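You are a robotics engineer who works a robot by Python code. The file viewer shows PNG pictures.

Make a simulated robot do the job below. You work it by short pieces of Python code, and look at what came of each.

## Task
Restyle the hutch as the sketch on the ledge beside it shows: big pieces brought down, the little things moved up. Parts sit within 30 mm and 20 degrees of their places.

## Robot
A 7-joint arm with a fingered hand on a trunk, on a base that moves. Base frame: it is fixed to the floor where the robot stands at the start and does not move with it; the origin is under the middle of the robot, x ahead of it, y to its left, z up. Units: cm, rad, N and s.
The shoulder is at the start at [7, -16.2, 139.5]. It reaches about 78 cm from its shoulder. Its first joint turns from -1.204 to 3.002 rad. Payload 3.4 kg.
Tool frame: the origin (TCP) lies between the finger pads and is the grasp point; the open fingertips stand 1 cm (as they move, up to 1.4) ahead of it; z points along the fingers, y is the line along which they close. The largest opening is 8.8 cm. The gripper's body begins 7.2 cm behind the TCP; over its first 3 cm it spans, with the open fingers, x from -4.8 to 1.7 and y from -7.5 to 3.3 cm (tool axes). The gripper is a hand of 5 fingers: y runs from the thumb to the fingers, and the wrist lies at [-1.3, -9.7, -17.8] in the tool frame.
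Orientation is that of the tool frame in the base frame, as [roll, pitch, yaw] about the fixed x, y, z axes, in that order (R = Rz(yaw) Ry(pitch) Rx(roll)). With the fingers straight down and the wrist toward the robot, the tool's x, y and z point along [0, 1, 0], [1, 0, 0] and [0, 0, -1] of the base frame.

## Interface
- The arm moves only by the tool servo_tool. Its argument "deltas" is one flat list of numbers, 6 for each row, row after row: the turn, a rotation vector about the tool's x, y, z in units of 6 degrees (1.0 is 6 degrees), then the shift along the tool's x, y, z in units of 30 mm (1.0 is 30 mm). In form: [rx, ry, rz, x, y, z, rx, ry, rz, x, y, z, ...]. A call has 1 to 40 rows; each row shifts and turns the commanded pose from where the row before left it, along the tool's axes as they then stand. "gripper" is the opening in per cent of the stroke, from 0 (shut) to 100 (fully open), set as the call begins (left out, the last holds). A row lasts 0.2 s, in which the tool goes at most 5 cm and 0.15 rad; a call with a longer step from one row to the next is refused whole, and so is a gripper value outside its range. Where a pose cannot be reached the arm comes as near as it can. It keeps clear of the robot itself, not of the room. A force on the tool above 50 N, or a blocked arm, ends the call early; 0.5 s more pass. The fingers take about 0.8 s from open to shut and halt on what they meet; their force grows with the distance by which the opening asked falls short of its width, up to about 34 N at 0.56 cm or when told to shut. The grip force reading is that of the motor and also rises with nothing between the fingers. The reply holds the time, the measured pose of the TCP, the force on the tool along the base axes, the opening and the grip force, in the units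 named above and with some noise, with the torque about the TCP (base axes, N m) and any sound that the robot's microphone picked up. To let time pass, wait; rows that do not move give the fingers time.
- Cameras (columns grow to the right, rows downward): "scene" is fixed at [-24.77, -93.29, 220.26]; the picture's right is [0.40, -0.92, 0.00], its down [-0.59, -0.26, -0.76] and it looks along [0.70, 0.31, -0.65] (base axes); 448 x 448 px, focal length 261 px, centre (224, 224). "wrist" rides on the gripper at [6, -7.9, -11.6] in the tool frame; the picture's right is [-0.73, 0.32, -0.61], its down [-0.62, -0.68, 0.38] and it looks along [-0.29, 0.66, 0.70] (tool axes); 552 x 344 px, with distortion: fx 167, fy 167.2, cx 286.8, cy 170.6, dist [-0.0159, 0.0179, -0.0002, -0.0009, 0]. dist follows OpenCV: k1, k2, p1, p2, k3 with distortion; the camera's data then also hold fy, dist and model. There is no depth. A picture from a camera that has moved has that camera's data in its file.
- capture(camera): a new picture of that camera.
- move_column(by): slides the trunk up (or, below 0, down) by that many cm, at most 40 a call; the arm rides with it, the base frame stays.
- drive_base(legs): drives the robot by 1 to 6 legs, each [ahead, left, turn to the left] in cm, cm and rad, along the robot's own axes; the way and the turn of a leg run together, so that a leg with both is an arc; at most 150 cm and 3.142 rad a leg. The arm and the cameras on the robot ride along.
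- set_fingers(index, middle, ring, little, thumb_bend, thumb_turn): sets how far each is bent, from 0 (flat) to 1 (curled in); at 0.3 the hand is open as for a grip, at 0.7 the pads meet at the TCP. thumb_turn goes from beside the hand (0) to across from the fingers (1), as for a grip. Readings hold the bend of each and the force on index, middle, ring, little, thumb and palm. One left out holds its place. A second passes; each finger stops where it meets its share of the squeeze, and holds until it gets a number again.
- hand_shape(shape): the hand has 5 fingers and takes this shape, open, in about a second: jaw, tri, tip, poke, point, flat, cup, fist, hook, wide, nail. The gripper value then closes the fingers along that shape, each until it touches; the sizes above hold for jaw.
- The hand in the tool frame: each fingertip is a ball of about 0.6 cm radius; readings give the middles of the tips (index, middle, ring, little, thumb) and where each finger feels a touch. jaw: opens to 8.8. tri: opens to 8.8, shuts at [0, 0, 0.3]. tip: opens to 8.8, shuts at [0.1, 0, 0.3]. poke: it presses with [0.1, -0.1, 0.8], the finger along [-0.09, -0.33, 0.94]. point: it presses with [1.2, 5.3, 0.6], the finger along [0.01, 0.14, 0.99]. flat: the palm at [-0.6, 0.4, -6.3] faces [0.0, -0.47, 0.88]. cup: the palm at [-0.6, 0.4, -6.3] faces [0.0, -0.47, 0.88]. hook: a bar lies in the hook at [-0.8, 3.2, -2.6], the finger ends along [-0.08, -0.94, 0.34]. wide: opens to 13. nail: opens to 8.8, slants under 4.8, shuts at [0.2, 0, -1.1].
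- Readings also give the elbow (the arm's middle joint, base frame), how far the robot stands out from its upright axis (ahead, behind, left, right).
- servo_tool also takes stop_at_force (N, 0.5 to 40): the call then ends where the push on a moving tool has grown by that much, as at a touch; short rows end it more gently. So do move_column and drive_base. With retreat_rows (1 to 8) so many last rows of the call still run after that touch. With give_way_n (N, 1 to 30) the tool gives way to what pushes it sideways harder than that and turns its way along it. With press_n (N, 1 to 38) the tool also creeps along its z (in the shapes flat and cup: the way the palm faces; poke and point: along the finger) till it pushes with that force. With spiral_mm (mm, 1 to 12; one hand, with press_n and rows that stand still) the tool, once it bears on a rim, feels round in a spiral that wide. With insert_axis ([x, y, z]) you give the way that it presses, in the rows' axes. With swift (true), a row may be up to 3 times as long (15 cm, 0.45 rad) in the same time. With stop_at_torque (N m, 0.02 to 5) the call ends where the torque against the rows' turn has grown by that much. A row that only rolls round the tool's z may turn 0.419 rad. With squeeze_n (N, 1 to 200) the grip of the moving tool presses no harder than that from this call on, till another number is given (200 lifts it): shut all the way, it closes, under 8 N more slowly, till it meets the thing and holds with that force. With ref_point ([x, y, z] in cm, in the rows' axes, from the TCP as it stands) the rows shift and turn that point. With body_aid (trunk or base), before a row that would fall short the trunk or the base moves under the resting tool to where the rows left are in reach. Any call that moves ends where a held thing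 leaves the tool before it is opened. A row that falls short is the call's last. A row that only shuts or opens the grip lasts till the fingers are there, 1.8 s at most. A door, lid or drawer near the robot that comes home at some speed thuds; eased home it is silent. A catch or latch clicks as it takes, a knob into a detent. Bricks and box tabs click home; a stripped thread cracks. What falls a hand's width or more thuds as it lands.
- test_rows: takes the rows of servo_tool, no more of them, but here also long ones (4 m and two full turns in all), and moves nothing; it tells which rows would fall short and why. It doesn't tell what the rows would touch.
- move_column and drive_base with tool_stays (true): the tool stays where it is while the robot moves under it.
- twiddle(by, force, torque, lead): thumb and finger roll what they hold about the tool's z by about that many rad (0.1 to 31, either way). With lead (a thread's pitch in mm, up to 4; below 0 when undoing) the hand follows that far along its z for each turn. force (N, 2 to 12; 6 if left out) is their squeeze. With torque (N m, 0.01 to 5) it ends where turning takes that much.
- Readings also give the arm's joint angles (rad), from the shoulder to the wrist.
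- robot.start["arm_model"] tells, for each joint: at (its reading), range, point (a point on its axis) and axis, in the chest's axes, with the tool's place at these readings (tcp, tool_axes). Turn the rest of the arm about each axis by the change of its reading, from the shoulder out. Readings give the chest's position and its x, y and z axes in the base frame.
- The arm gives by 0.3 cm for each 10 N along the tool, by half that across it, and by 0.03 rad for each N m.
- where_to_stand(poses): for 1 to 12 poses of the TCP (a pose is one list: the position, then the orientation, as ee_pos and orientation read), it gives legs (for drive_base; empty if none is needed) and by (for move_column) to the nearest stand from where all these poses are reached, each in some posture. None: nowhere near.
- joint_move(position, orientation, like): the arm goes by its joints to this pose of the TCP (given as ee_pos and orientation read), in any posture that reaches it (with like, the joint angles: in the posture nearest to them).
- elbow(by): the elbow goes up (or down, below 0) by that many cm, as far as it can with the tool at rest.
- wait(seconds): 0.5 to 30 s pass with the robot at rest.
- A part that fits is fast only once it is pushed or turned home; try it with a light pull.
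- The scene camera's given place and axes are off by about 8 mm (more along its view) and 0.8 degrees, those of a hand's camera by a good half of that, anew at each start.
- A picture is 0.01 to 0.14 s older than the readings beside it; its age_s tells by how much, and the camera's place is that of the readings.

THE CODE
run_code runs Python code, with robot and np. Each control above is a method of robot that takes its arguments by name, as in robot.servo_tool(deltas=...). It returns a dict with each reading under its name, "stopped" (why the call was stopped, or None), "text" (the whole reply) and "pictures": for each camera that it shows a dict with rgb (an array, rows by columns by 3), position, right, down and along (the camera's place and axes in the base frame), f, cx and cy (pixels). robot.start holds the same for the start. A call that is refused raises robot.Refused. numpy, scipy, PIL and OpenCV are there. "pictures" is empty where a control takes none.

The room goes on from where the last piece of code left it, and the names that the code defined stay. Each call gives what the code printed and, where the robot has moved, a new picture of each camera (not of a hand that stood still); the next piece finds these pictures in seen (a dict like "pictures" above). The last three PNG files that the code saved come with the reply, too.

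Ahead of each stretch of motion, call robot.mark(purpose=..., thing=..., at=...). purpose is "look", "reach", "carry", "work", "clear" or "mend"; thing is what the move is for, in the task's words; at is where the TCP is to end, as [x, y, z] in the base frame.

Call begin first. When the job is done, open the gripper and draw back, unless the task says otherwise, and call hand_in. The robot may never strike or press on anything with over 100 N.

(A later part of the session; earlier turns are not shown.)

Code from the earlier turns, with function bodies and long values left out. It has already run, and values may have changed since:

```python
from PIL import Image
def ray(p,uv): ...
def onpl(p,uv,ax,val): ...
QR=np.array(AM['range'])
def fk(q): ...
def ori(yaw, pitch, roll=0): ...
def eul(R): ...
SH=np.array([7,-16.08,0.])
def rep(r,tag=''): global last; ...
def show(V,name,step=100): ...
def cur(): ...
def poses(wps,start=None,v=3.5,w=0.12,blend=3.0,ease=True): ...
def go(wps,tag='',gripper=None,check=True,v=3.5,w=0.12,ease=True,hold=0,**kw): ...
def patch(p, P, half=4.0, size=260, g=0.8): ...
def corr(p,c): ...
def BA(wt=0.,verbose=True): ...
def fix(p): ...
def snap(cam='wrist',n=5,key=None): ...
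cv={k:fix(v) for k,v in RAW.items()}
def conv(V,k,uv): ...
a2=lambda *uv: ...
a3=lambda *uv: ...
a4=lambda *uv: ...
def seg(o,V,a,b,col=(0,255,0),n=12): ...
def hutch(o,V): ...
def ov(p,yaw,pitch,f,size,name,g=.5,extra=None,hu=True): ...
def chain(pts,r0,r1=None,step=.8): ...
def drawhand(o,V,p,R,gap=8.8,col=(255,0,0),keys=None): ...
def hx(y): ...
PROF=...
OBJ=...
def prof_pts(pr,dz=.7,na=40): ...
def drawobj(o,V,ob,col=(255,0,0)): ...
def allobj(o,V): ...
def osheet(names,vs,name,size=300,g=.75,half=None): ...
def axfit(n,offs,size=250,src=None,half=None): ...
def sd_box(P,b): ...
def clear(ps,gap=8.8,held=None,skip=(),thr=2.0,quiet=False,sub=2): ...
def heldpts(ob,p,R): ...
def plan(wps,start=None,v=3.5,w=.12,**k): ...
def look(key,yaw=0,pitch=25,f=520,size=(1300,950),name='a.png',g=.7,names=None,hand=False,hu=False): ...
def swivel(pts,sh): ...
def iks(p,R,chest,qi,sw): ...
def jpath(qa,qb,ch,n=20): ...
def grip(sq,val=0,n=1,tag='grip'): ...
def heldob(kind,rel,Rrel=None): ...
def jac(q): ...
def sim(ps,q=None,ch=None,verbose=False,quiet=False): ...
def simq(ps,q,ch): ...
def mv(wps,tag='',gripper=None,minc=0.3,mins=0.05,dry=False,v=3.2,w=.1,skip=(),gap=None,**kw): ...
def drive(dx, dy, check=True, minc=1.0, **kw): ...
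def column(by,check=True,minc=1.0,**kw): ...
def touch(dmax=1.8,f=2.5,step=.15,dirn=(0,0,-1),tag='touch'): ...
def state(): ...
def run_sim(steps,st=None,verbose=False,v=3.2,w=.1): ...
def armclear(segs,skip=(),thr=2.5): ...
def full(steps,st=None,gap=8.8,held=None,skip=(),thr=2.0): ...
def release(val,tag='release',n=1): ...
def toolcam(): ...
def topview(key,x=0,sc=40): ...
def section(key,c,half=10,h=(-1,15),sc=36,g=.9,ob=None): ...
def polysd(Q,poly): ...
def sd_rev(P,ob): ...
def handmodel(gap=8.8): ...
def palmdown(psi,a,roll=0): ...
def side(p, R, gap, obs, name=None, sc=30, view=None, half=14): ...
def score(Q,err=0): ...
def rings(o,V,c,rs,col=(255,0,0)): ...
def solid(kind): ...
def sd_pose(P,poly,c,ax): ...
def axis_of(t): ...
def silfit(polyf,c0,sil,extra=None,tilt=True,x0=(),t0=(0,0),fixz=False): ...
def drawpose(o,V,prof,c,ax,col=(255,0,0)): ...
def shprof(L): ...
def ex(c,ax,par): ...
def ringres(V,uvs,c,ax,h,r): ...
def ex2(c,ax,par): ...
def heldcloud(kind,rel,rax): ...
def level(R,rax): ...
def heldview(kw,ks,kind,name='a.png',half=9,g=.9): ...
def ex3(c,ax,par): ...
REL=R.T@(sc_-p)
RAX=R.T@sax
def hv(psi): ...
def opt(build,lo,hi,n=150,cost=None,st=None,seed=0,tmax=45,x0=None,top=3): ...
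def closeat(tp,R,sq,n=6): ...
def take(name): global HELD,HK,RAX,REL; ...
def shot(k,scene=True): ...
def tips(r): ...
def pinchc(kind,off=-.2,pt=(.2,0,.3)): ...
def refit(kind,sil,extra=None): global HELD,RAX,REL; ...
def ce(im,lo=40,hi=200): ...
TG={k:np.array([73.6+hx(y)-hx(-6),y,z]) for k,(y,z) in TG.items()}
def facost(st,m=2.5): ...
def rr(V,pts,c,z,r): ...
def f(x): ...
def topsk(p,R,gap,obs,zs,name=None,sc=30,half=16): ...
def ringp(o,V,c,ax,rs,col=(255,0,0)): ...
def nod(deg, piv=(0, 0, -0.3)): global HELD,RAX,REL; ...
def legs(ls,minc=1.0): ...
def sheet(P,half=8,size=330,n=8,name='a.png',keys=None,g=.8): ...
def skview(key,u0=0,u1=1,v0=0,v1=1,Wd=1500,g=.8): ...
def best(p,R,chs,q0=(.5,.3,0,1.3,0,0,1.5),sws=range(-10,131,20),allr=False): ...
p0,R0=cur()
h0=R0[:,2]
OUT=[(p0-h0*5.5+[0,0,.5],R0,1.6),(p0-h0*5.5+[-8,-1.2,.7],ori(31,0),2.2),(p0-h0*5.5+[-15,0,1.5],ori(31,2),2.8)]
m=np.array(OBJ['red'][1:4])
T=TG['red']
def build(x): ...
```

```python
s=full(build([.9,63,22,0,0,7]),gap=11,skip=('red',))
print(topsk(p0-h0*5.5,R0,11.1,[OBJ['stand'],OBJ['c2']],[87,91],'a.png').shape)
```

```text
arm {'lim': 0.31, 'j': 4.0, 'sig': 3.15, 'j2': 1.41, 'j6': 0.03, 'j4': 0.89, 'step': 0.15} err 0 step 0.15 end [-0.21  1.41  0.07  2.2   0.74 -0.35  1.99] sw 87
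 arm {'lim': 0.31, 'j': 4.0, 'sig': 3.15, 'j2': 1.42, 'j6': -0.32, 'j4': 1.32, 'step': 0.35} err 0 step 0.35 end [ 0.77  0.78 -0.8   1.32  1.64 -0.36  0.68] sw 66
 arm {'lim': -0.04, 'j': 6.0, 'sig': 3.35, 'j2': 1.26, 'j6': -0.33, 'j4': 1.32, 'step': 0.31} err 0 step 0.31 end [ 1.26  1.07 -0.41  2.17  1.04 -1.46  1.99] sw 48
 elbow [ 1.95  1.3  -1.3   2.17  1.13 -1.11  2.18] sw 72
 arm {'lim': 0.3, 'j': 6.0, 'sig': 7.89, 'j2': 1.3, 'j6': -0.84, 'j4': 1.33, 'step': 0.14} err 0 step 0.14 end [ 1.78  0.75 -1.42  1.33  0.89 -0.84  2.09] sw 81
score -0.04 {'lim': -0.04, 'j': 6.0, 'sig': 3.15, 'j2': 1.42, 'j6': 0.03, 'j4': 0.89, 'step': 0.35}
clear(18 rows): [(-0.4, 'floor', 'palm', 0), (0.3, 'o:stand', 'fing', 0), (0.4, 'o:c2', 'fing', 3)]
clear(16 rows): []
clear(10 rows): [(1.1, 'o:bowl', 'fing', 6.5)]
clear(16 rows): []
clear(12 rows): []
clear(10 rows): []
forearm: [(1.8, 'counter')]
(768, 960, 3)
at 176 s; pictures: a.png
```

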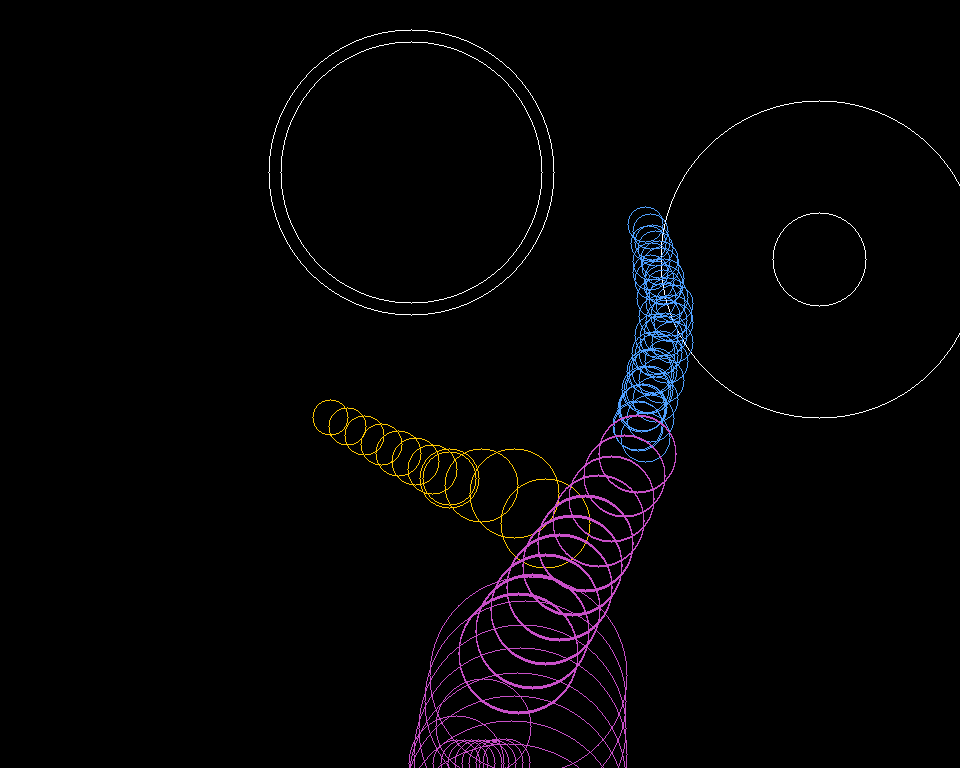

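```python
OUT=[(p0+[-3,-1.3,.5],R0,1.4),(p0+[-8,-1.0,.9],R0,2.0),(p0+[-16,0,1.3],ori(31,1),2.8)]
clear(poses(OUT,v=3.2,w=.1),gap=11.1,thr=2.5)
def build(x):
    bx,by,pit,e1,col,e2,y1,z1,yw=x
    Rg=ori(70,pit);Rt=ori(41,pit);g=m+[0,0,5.8];t=T+[0,0,5.8];D=np.array([bx+.4,by-20.9,0]);hh=hv(70)
    pre=g-hh*4+[-5,0,8]
    S=[('arm',OUT+[((52-max(0,0),y1,z1),ori(yw,pit*.6))]),('base',D)]
    if col>2: S+=[('base',[0,0,col])]
    if abs(e1)>3: S+=[('elbow',e1)]
    S+=[('arm',[(pre,Rg),(g-hh*2.5+[0,0,5.5],Rg),(g,Rg)]),('arm',[(g+[0,0,3],Rg),((54,43,100),ori(58,pit))]),('base',[0,0,30.3-col])]
    if abs(e2)>3: S+=[('elbow',e2)]
    return S+[('arm',[((54,42,154),ori(45,pit)),((60,42,156.3),Rt),(t+[0,0,1.8],Rt),(t,Rt)])]
x=opt(build,[-5,48,12,-10,0,-5,-10,97,35],[4,72,28,1,10,20,2,104,60],n=200,cost=lambda x,s:facost(s)+.02*(abs(x[5])>3)+.02*(abs(x[3])>3)+.01*(x[4]>2),tmax=55)
```

```text
clear(10 rows): [(-0.3, 'floor', 'palm', 0), (0.2, 'o:stand', 'fing', 0), (1.0, 'o:c2', 'fing', 2), (2.0, 'counter', 'wrist', 0)]
0.066 [  0.2  53.9  25.5   0.8   1.5  17.4 -10.   99.3  42.9] 0.15 {'lim': 0.18, 'j': 6.0, 'sig': 5.16, 'j2': 1.09, 'j6': 0.03, 'j4': 0.89, 'step': 0.18} [ 1.94  0.52 -1.63  1.24  0.94 -0.91  2.24]
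0.065 [  0.1  53.9  23.5   1.    0.   16.1 -10.   98.5  43.5] 0.14 {'lim': 0.16, 'j': 6.0, 'sig': 4.6, 'j2': 1.1, 'j6': 0.03, 'j4': 0.89, 'step': 0.19} [ 1.86  0.55 -1.54  1.3   0.83 -0.92  2.29]
0.064 [  1.6  57.1  27.5   0.3   2.7  16.2  -8.7 100.   46.5] 0.15 {'lim': 0.17, 'j': 7.0, 'sig': 4.39, 'j2': 1.2, 'j6': 0.03, 'j4': 0.89, 'step': 0.18} [ 1.96  0.63 -1.67  1.35  0.96 -0.91  2.23]
160 tries
at 176 s; pictures: none, as the robot has not moved
```

```python
S=build([0.1,55,22,0,0,16,-9.5,99.5,43]);s=full(S,gap=11,skip=('red',))
mv(S[0][1],'out',minc=-.5,stop_at_force=6) if False else None
go(OUT[:2],'out',v=3.2,w=.1,stop_at_force=6) if False else None
mv(S[0][1],'out',minc=-.5)
shot(36)
robot.mark(purpose='reach',thing='red flower mug',at=[66.1,45.3,92])
legs([(0.4,34)])
mv([S[2][1][0]],'pre')
shot(37)
look('W37',yaw=25,pitch=35,f=480,name='a.png',names=['red','bowl','bud'],hu=False)
Image.fromarray(patch(cv['W37'],m+[0,0,4],9,800)['rgb']).save('b.png')
look('W36',yaw=0,pitch=22,f=520,name='c.png',names=['stand','c2','sherbet','flared','epv'],hu=True)
```

```text
arm {'lim': 0.46, 'j': 4.0, 'sig': 6.54, 'j2': 0.96, 'j6': 0.03, 'j4': 0.89, 'step': 0.19} err 0 step 0.19 end [-0.11  0.96  0.12  2.06  0.49 -0.5   1.95] sw 62
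 arm {'lim': 0.46, 'j': 4.0, 'sig': 3.91, 'j2': 1.01, 'j6': -0.36, 'j4': 1.38, 'step': 0.15} err 0 step 0.15 end [ 0.79  0.64 -0.84  1.38  1.06 -0.36  1.21] sw 60
 arm {'lim': 0.32, 'j': 4.0, 'sig': 3.91, 'j2': 0.77, 'j6': -0.36, 'j4': 1.38, 'step': 0.18} err 0 step 0.18 end [ 0.4   0.77 -0.41  2.19  0.41 -0.91  1.87] sw 51
 elbow [ 1.33  1.13 -1.65  2.19 -0.   -0.75  2.84] sw 95
 arm {'lim': 0.16, 'j': 7.0, 'sig': 8.46, 'j2': 1.14, 'j6': -0.75, 'j4': 1.31, 'step': 0.16} err 0 step 0.16 end [ 1.85  0.58 -1.54  1.31  0.81 -0.89  2.3 ] sw 89
score 0.14 {'lim': 0.16, 'j': 7.0, 'sig': 3.91, 'j2': 1.14, 'j6': 0.03, 'j4': 0.89, 'step': 0.19}
clear(13 rows): [(-0.3, 'floor', 'palm', 0), (0.2, 'o:stand', 'fing', 0), (1.1, 'o:c2', 'fing', 2)]
clear(13 rows): []
clear(12 rows): [(0.4, 'postL', 'fing', 1.5), (1.1, 'o:bowl', 'fing', 8.5)]
clear(7 rows): []
clear(12 rows): []
clear(16 rows): []
forearm: [(1.8, 'counter')]
clear(13 rows): [(-0.3, 'floor', 'palm', 0), (0.2, 'o:stand', 'fing', 0), (1.1, 'o:c2', 'fing', 2)]
  joints 0.14 {'lim': 0.46, 'j': 4.0, 'sig': 6.54, 'j2': 0.96, 'j6': 0.03, 'j4': 0.89, 'step': 0.19} step 0.19
out t 179.8 pos [52.23, -9.54, 99.56] F [0.3, 0.6, 0.2] M [-0.01, 0.04, 0.03] gap 11.08 ff [0.0, 0.0, 0.1, 0.0, 0.0, 0.0] q [-0.075, 0.965, 0.089, 2.046, 0.501, -0.511, 1.937] elb [7.89, -20.48, 97.22] base [-0.38, 20.91, -0.009] chz 114.78  
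clear(19 rows): []
drive t 182.4 pos [52.58, 24.46, 99.56] F [0.0, 0.0, -1.0] M [0.0, 0.01, 0.0] gap 11.08 ff [0.1, 0.1, 0.0, 0.0, 0.0, 0.0] q [-0.073, 0.963, 0.087, 2.047, 0.499, -0.513, 1.937] elb [7.93, 13.4, 97.13] base [-0.32, 55.18, -0.014] chz 114.72  
clear(8 rows): [(0.2, 'postL', 'fing', 1.5)]
  joints 0.18 {'lim': 0.47, 'j': 4.0, 'sig': 6.2, 'j2': 1.01, 'j6': -0.51, 'j4': 1.79, 'step': 0.15} step 0.15
Traceback (most recent call last):
  File "code96", line 8, in <module>
    mv([S[2][1][0]],'pre')
    ~~^^^^^^^^^^^^^^^^^^^^
  File "code35", line 10, in mv
    assert not c or c[0][0]>=minc,'clearance'
           ^^^^^^^^^^^^^^^^^^^^^^
AssertionError: clearance
at 182 s; pictures: scene, wrist
```

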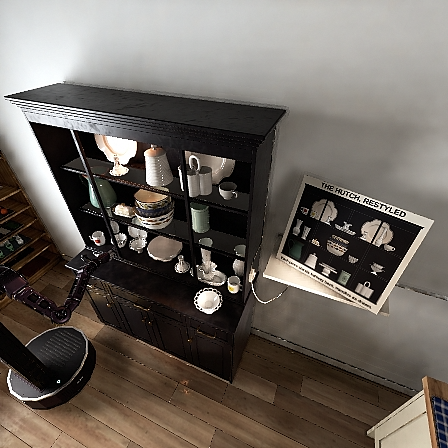

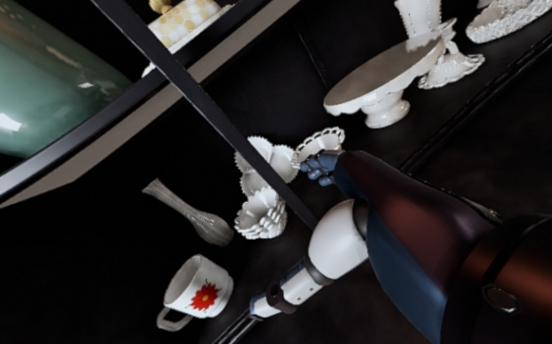

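```python
shot(37)
look('W37',yaw=15,pitch=25,f=620,name='a.png',names=['red','bowl','bud','sherbet'],hu=False)
Vm=patch(cv['W37'],m+[0,0,4],9,800);o=Vm['rgb'].copy();drawobj(o,Vm,OBJ['red']);show(dict(Vm,rgb=o),'b.png')
look('W36',yaw=0,pitch=22,f=520,name='c.png',names=['stand','c2','sherbet','flared','epv'],hu=True)
```

```text
at 182 s; pictures: a.png, b.png, c.png
```

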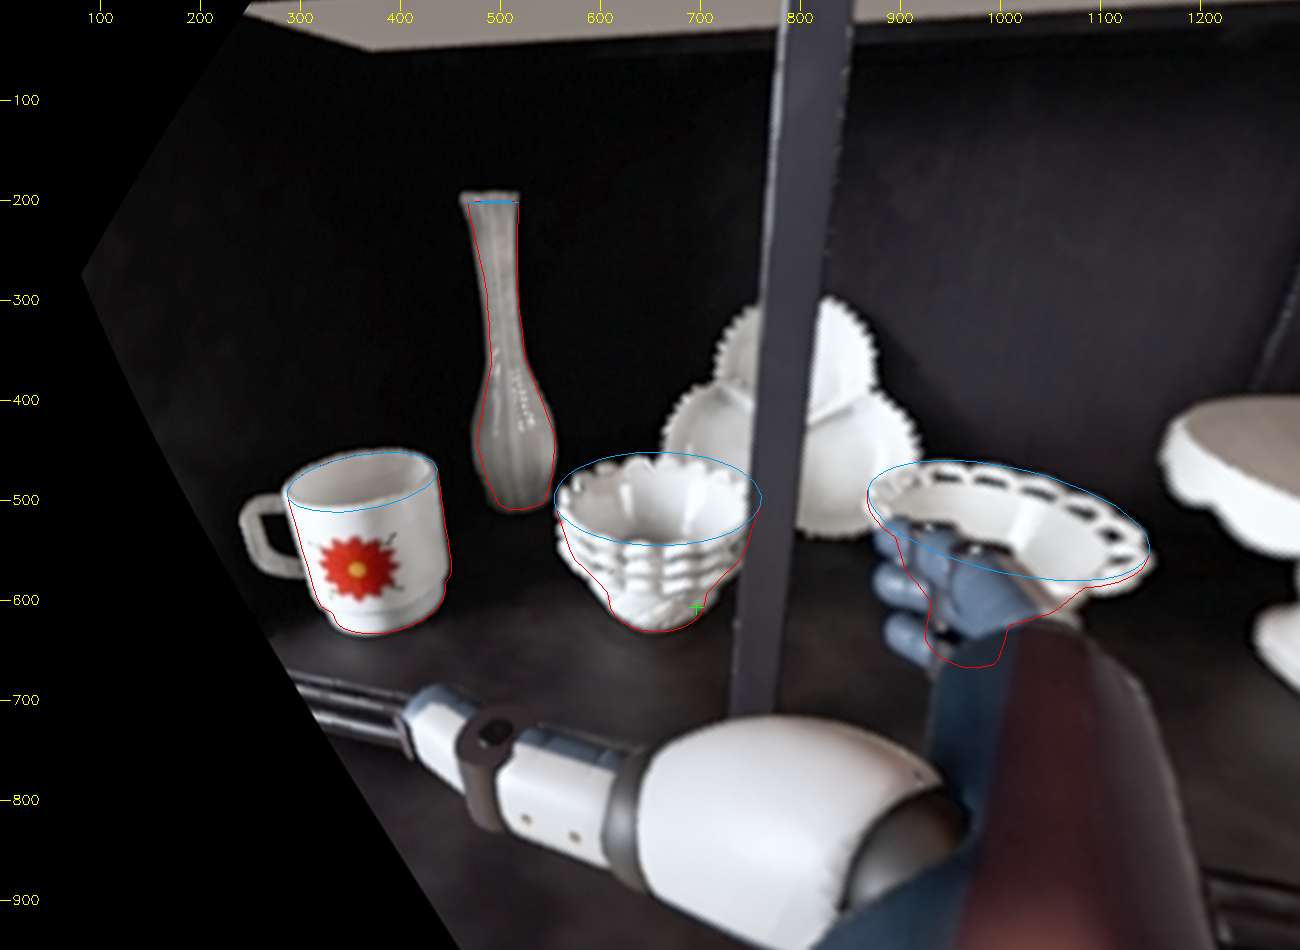

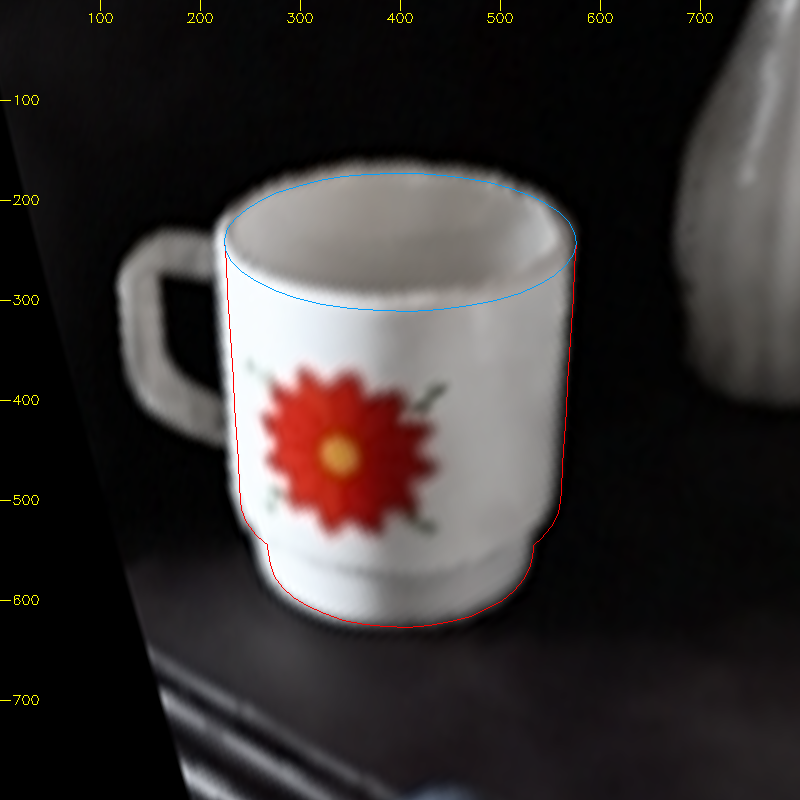

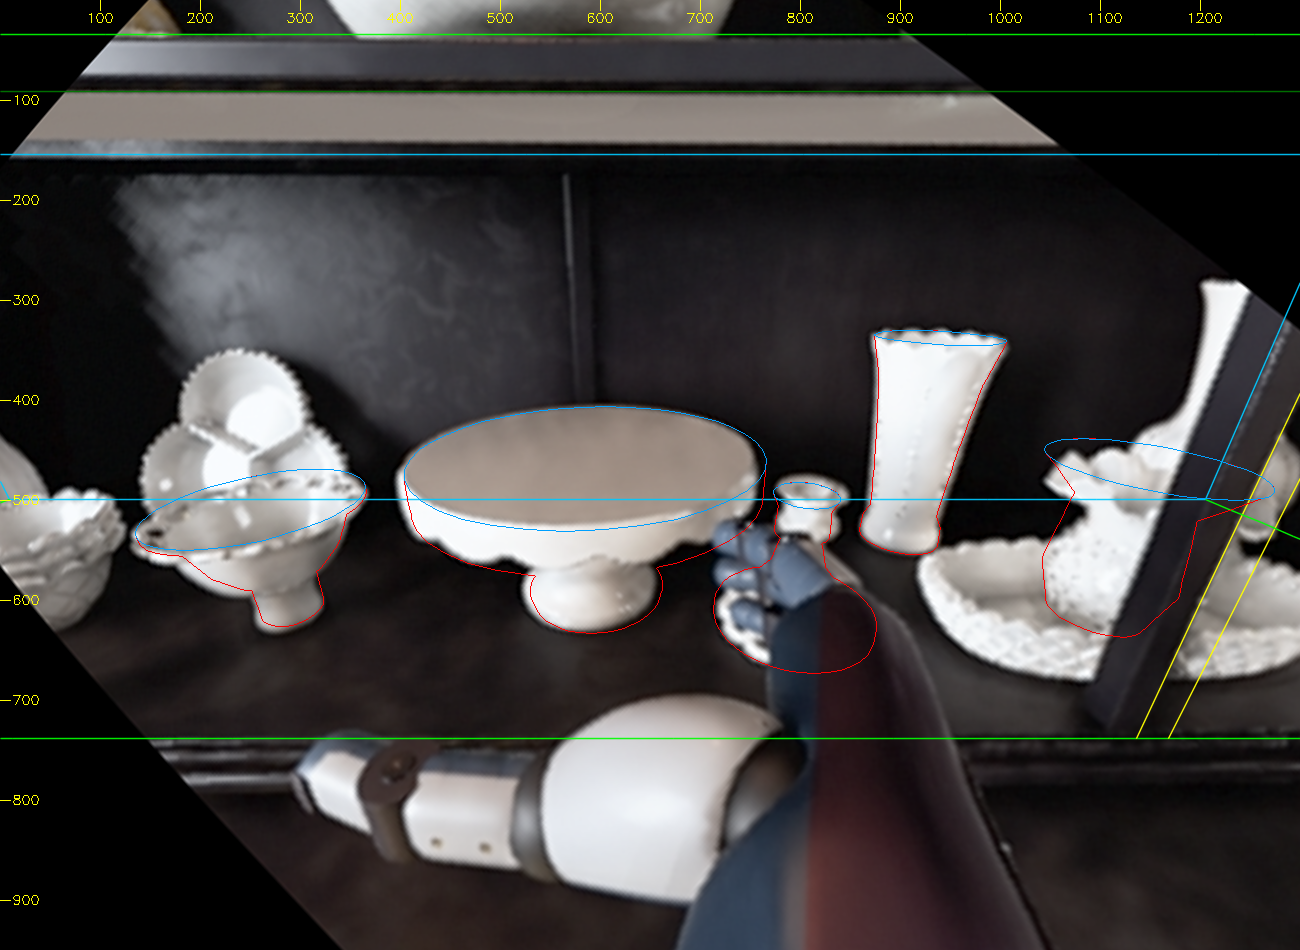

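```python
def oncyl(V,uv,c,r):
    o,d=ray(V,uv);a=d[:2]@d[:2];e=o[:2]-np.array(c[:2]);b=e@d[:2];t=(-b-np.sqrt(b*b-a*(e@e-r*r)))/a;P=o+t*d
    return round(np.degrees(np.arctan2(P[1]-c[1],P[0]-c[0]))%360,1),round(P[2]-c[2],2)
OBJ['stand']=('stand',72.7,-7.4,86.2);m=np.array([66.1,45.4,86.2]);OBJ['red']=('mug',*m)
PROF['mug']=[(0,3.15),(1.2,3.25),(1.6,3.75),(8.1,3.8)]
print('flower',oncyl(Vm,(340,455),m,3.8))
Rg=ori(68,23);g=m+[0,0,5.8];hh=hv(68);pre=g-hh*4+[-2.5,0,7.3]
mv([((52.8,33,100),ori(56,18)),(pre,Rg)],'pre',minc=1.0)
shot(38)
Vm=patch(cv['W38'],m+[0,0,4],9,800);o=Vm['rgb'].copy();drawobj(o,Vm,OBJ['red']);show(dict(Vm,rgb=o),'b.png')
topsk(g,Rg,10,[OBJ['red'],OBJ['bowl']],[92,93.5],'a.png')
```

```text
flower (np.float64(204.3), np.float64(4.63))
clear(9 rows): []
  joints 0.17 {'lim': 0.42, 'j': 4.0, 'sig': 6.48, 'j2': 1.02, 'j6': -0.51, 'j4': 1.7, 'step': 0.16} step 0.16
pre t 185.1 pos [62.03, 41.71, 99.15] F [-0.6, 0.4, -0.2] M [0.0, 0.0, -0.02] gap 11.08 ff [0.1, 0.1, 0.1, 0.2, 0.0, 0.0] q [0.747, 0.794, -0.681, 1.703, 0.916, -0.588, 1.447] elb [23.82, 18.09, 99.34] base [-0.32, 55.19, -0.014] chz 114.49
at 185 s; pictures: scene, wrist, b.png, a.png
```

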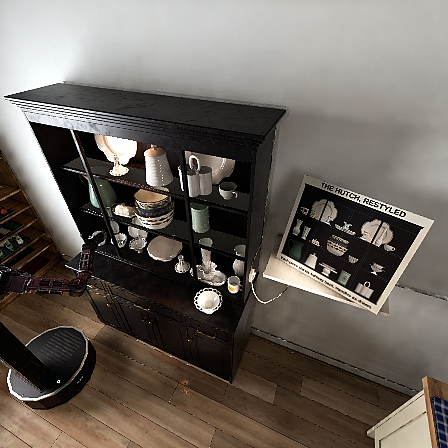

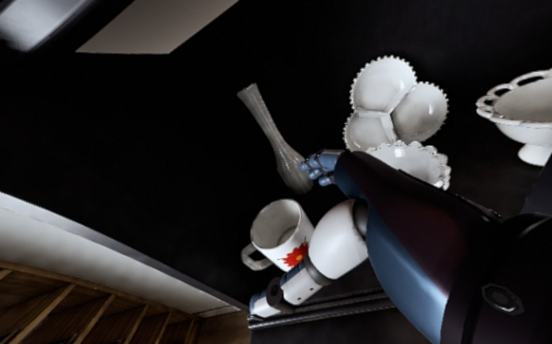

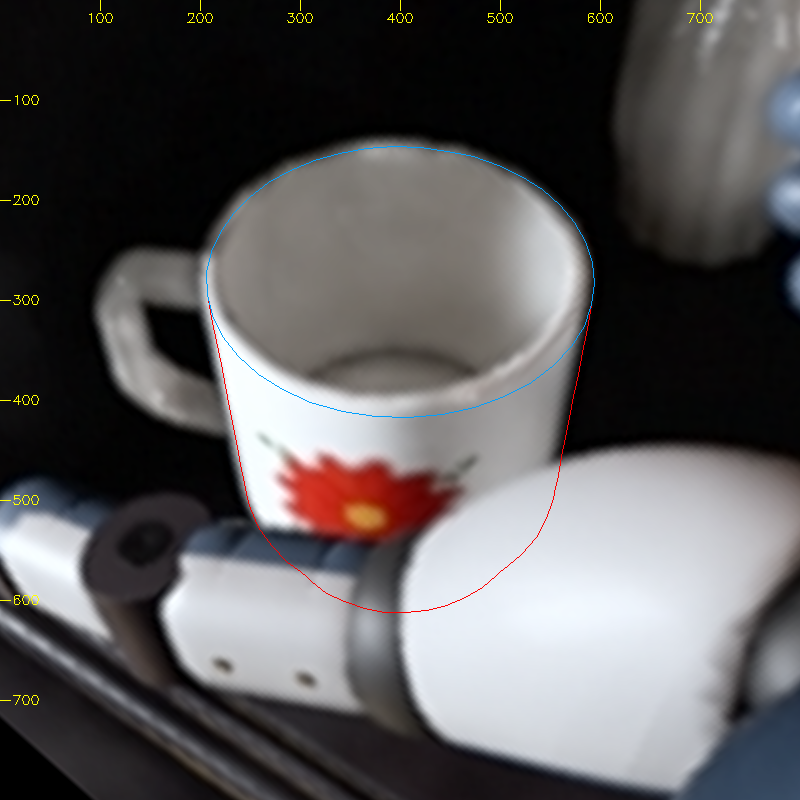

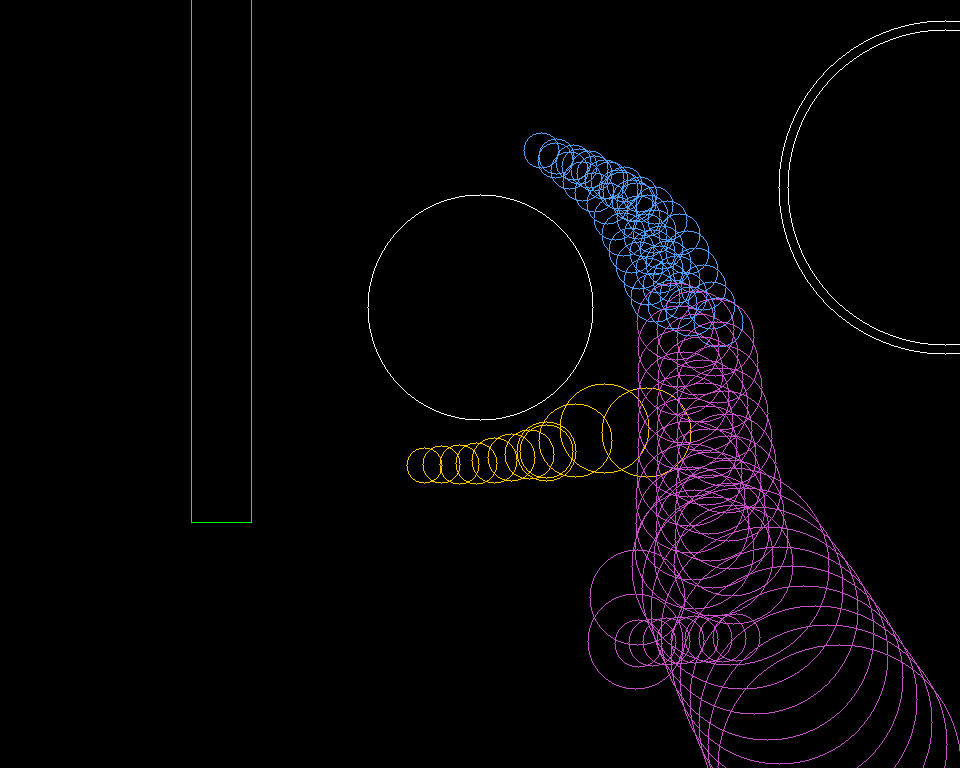

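```python
print('flower',oncyl(Vm,(366,516),m,3.8))
PROF['mug']=[(0,3.15),(1.2,3.25),(1.6,3.75),(8.25,3.8)]
Rg=ori(67,23);hh=hv(67);g=m+[0,0,6.0]+hh*.15
r=mv([(g-hh*2.2+[0,0,4.8],Rg,2),(g-hh*.8+[0,0,1.2],Rg,1.2),(g,Rg,.8)],'in',minc=0.1,stop_at_force=3);tips(r)
shot(39,False)
if not r['stopped']:
    r=grip(14,n=2);r=rep(robot.wait(seconds=.6),'w');tips(r)
    take('red');shot(40);Vs=heldview('W40','S40','mug',half=8)
```

```text
flower (np.float64(203.6), np.float64(4.91))
clear(9 rows): [(0.4, 'o:red', 'thumb', 8), (1.2, 'o:bowl', 'fing', 3)]
  joints 0.27 {'lim': 0.81, 'j': 4.0, 'sig': 5.38, 'j2': 0.79, 'j6': -0.45, 'j4': 1.43, 'step': 0.06} step 0.06
in t 189.5 pos [66.24, 45.34, 92.22] F [-1.1, -0.2, -0.7] M [0.0, 0.02, 0.02] gap 11.08 ff [0.0, 0.0, 0.0, 0.0, 0.0, 0.0] q [0.756, 0.578, -0.745, 1.414, 0.846, -0.459, 1.347] elb [26.54, 23.75, 96.26] base [-0.32, 55.19, -0.014] chz 114.49  
   [[0.54, 6.09, -0.5], [-0.85, 6.08, -0.34], [-2.29, 6.08, -0.66], [-3.74, 5.8, -2.39], [-0.02, -6.17, -0.58]] None mean None gf 0.1
grip t 192.4 pos [66.26, 45.33, 92.24] F [-0.1, 0.3, -0.4] M [0.0, -0.07, 0.0] gap 6.64 ff [9.3, 6.2, 0.7, 0.0, 16.1, 0.0] q [0.756, 0.578, -0.745, 1.414, 0.845, -0.459, 1.347] elb [26.54, 23.75, 96.26] base [-0.32, 55.18, -0.014] chz 114.49  
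  gf 14.0 tips [[0.5, 2.82, 0.46], [-0.89, 2.92, 0.44], [-2.32, 2.79, -0.08], [-3.5, 2.18, -1.02], [-0.09, -5.28, -0.05]] [('touch', [[0.47, 2.49, 0.37], [-0.9, 2.5, 0.36], [-2.18, 2.43, 0.22], None, [-0.04, -4.78, -0.74]])]
w t 193.0 pos [66.25, 45.32, 92.23] F [0.4, 0.2, 0.3] M [-0.03, -0.04, -0.03] gap 6.72 ff [9.0, 6.0, 1.0, 0.0, 15.5, 0.0] q [0.756, 0.578, -0.744, 1.414, 0.845, -0.457, 1.347] elb [26.54, 23.75, 96.26] base [-0.32, 55.19, -0.014] chz 114.49  
   [[0.52, 2.86, 0.36], [-0.89, 2.92, 0.44], [-2.32, 2.79, -0.08], [-3.5, 2.18, -1.02], [0.05, -5.25, 0.05]] [[0.53, 2.44, 0.36], [-0.87, 2.51, 0.45], [-2.22, 2.37, 0.15], None, [0.11, -4.78, -0.57]] mean [-0.2, -0.23, -0.1] gf 13.8
held base [66.1 45.4 86.2] axis [0. 0. 1.]
at 193 s; pictures: scene, wrist, a.png
```

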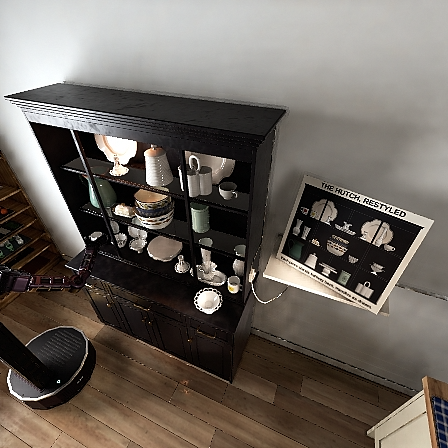

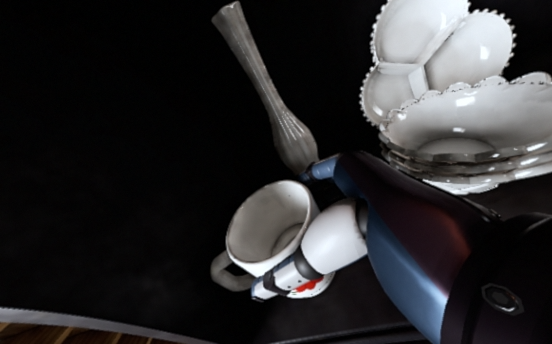

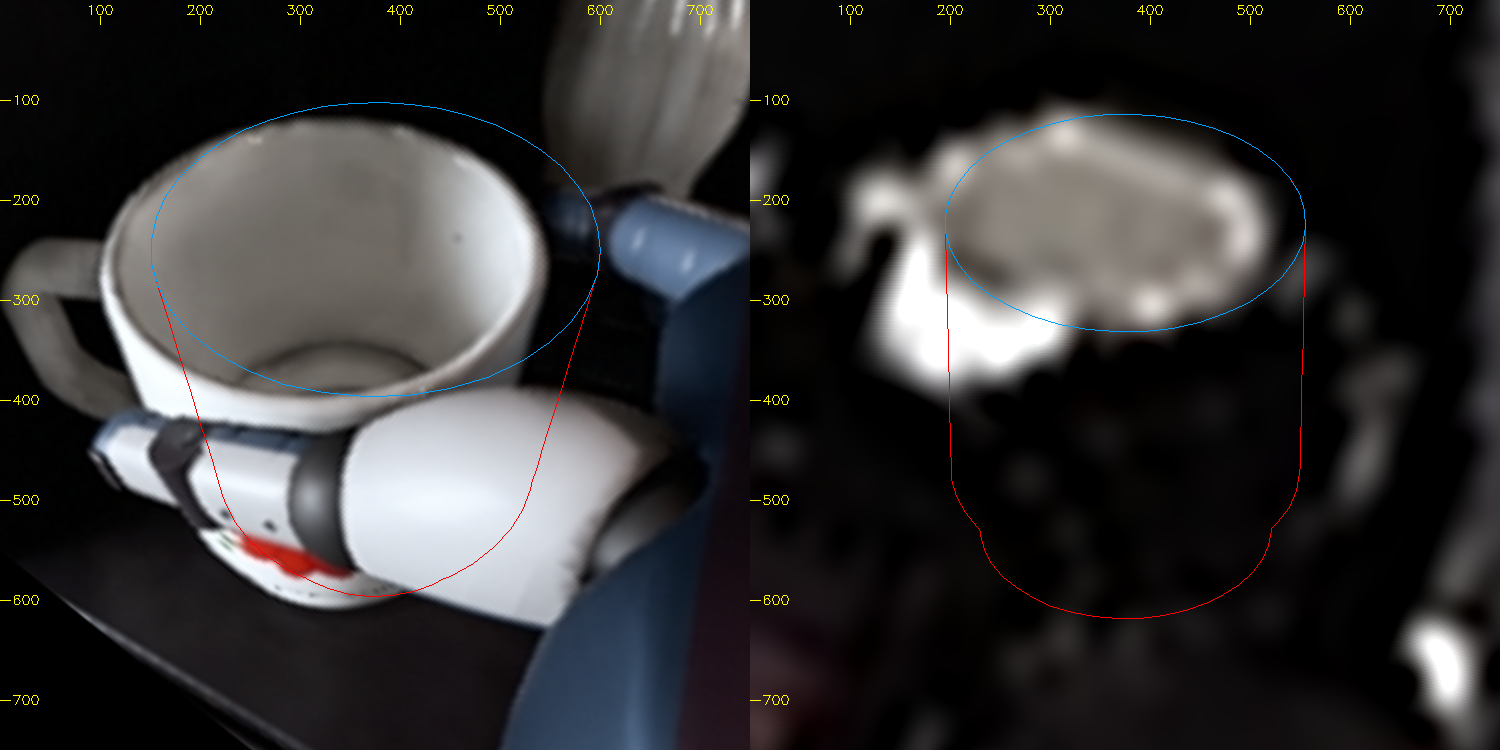

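```python
REL=REL+np.array([0,-1.17,0.05]);HELD=heldcloud('mug',REL,RAX)
robot.mark(purpose='carry',thing='red flower mug',at=[73.8,42.6,153.9])
p,R=cur()
r=mv([(p+[-.3,0,3.2],Rg,1.3),((54,42.5,100.5),ori(57,23),2.8)],'lift',minc=-.3);tips(r)
shot(41);Vs=heldview('W41','S41','mug',half=8)
def build(x):
    e2,z1,x1,yw=x
    Rt=ori(43,23);t=TG['red']-Rt@REL
    S=[('base',[0,0,30.6])]
    if abs(e2)>3: S+=[('elbow',e2)]
    return S+[('arm',[((x1,42,z1),ori(yw,23)),((60,42,156.3),Rt),(t+[0,0,1.8],Rt),(t,Rt)])]
x=opt(build,[5,148,53,43],[20,156,56,55],n=60,cost=lambda x,s:.002*x[0],tmax=25)
```

```text
clear(10 rows): [(0.1, 'floor', 'HELD', 0)]
  joints 0.19 {'lim': 0.31, 'j': 4.0, 'sig': 5.38, 'j2': 0.77, 'j6': -0.46, 'j4': 1.41, 'step': 0.14} step 0.14
lift t 195.6 pos [53.8, 42.61, 100.46] F [0.1, 0.2, -2.5] M [-0.03, -0.04, 0.03] gap 6.68 ff [8.5, 5.2, 1.0, 0.0, 14.2, 0.0] q [0.436, 0.756, -0.412, 2.196, 0.429, -0.97, 1.852] elb [18.55, 18.35, 94.94] base [-0.32, 55.19, -0.014] chz 114.54  
   [[0.54, 2.77, 0.45], [-0.89, 2.92, 0.44], [-2.32, 2.79, -0.08], [-3.5, 2.18, -1.02], [-0.09, -5.39, -0.01]] [[0.55, 2.49, 0.46], [-0.93, 2.53, 0.41], [-2.24, 2.39, 0.24], None, [0.06, -4.77, -0.55]] mean None gf 13.5
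held base [52.72 43.38 94.41] axis [-0.  0.  1.]
0.146 [ 13.7 150.6  55.9  55. ] 0.17 {'lim': 0.2, 'j': 6.0, 'sig': 8.15, 'j2': 1.13, 'j6': -0.78, 'j4': 1.22, 'step': 0.16} [ 1.74  0.56 -1.33  1.22  0.82 -0.91  2.09]
0.146 [ 13.8 150.9  56.   53.2] 0.17 {'lim': 0.19, 'j': 6.0, 'sig': 8.18, 'j2': 1.13, 'j6': -0.78, 'j4': 1.22, 'step': 0.16} [ 1.74  0.56 -1.32  1.22  0.82 -0.91  2.08]
0.145 [ 13.8 150.9  55.6  55. ] 0.17 {'lim': 0.2, 'j': 6.0, 'sig': 8.15, 'j2': 1.14, 'j6': -0.78, 'j4': 1.22, 'step': 0.16} [ 1.74  0.56 -1.33  1.22  0.82 -0.91  2.08]
60 tries
at 196 s; pictures: scene, wrist, a.png
```

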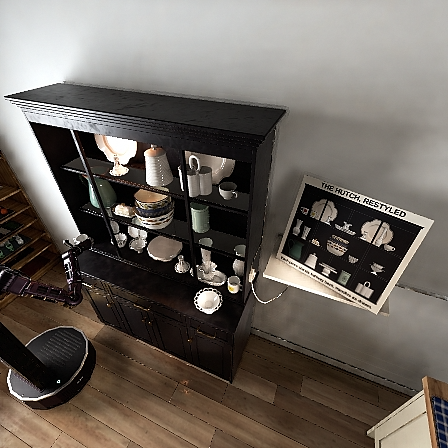

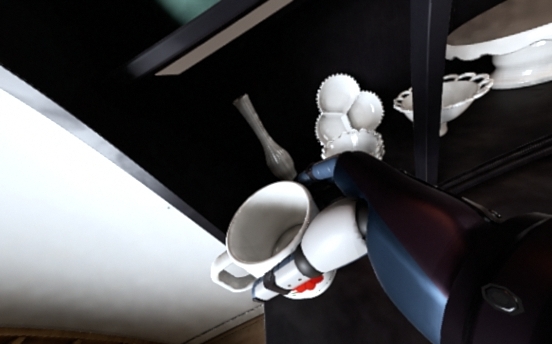

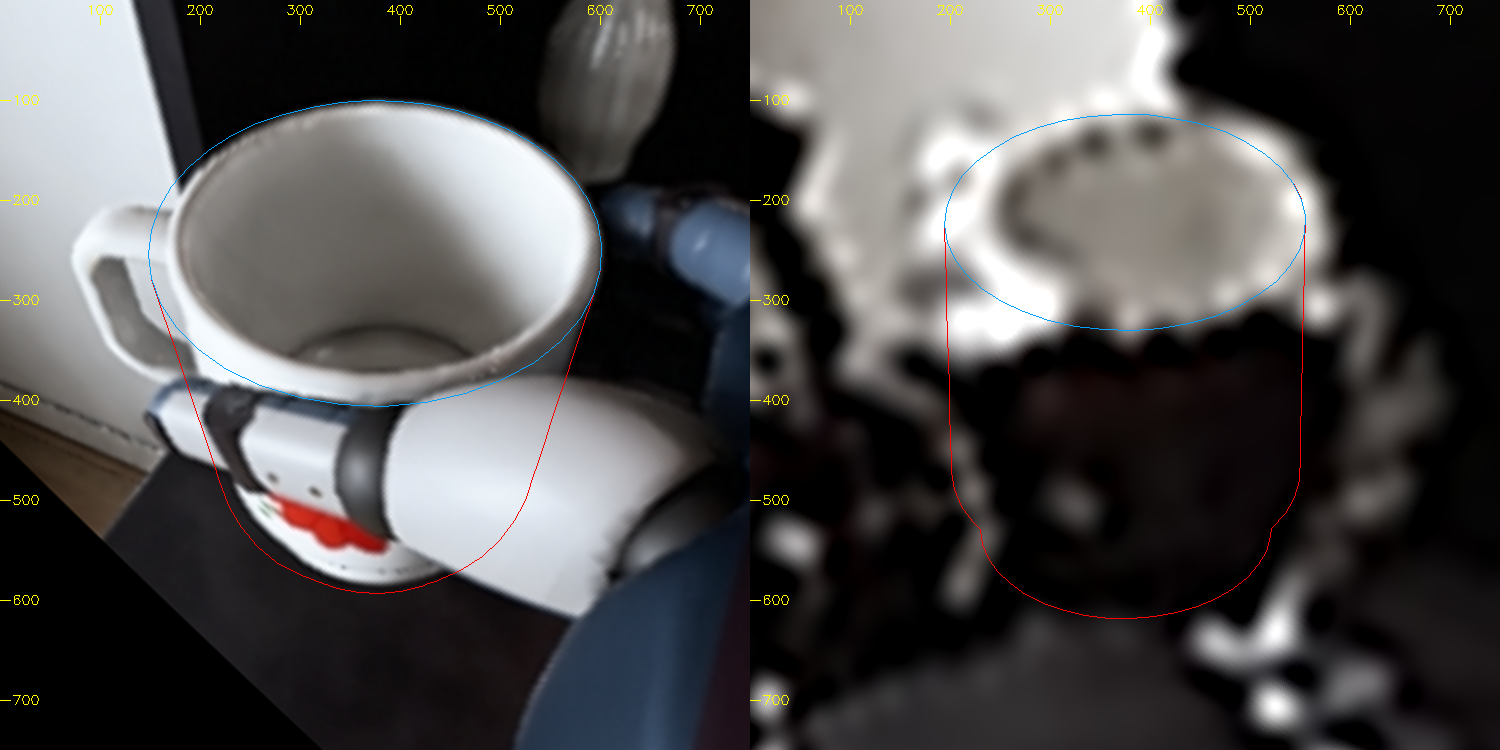

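```python
p,R=cur();c=p+R@REL
for uv,hh_ in (((100,222),7.4),((165,222),7.4)):
    P=onpl(Vs[0],uv,2,c[2]+hh_);print('handle az',np.degrees(np.arctan2(*(P-c)[[1,0]])).round(1),np.linalg.norm((P-c)[:2]).round(2))
print('flower',oncyl(Vs[0],(335,548),c,3.8))
column(30.4);shot(42)
r=rep(robot.elbow(by=14),'elbow')
Rt=ori(44,23);t=TG['red']-Rt@REL
mv([((55.5,42,151),ori(54,23)),((61,42,156.3),ori(47,23)),(t+[-.5,0,1.7],Rt,2)],'up')
shot(43)
Vs=heldview('W43','S43','mug',half=10)
look('W42',yaw=12,pitch=15,f=520,name='b.png',names=['pitcher','butter'],hu=False)
look('W43',yaw=10,pitch=25,f=480,name='c.png',names=['c1','jar'],hu=True)
```

```text
handle az 103.6 5.29
handle az 100.2 4.09
flower (np.float64(193.8), np.float64(3.56))
clear(17 rows): []
column t 199.9 pos [53.96, 42.53, 130.89] F [0.0, 0.2, -1.7] M [0.0, -0.01, 0.03] gap 6.57 ff [8.3, 4.9, 0.8, 0.0, 13.3, 0.0] q [0.436, 0.759, -0.419, 2.192, 0.426, -0.963, 1.857] elb [18.72, 18.33, 125.17] base [-0.32, 55.18, -0.014] chz 145.33  
elbow t 201.7 pos [53.96, 42.54, 130.94] F [0.0, 0.0, -1.9] M [-0.03, 0.0, 0.03] gap 6.57 ff [8.1, 5.3, 0.9, 0.0, 13.5, 0.1] q [1.147, 1.107, -1.384, 2.197, 0.138, -0.791, 2.634] elb [21.54, 12.59, 138.55] base [-0.33, 55.18, -0.014] chz 145.06  
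clear(17 rows): []
  joints 0.2 {'lim': 0.27, 'j': 6.0, 'sig': 8.11, 'j2': 1.13, 'j6': -0.79, 'j4': 1.22, 'step': 0.13} step 0.13
up t 205.6 pos [73.5, 42.61, 155.65] F [-0.4, -0.7, -2.1] M [-0.06, 0.02, -0.05] gap 6.56 ff [7.6, 5.0, 1.0, 0.0, 13.0, 0.1] q [1.773, 0.543, -1.314, 1.201, 0.873, -0.927, 2.032] elb [34.06, 25.07, 151.25] base [-0.32, 55.19, -0.014] chz 144.96  
held base [ 72.62  43.61 149.6 ] axis [-0.  0.  1.]
at 206 s; pictures: scene, wrist, a.png, b.png, c.png
```

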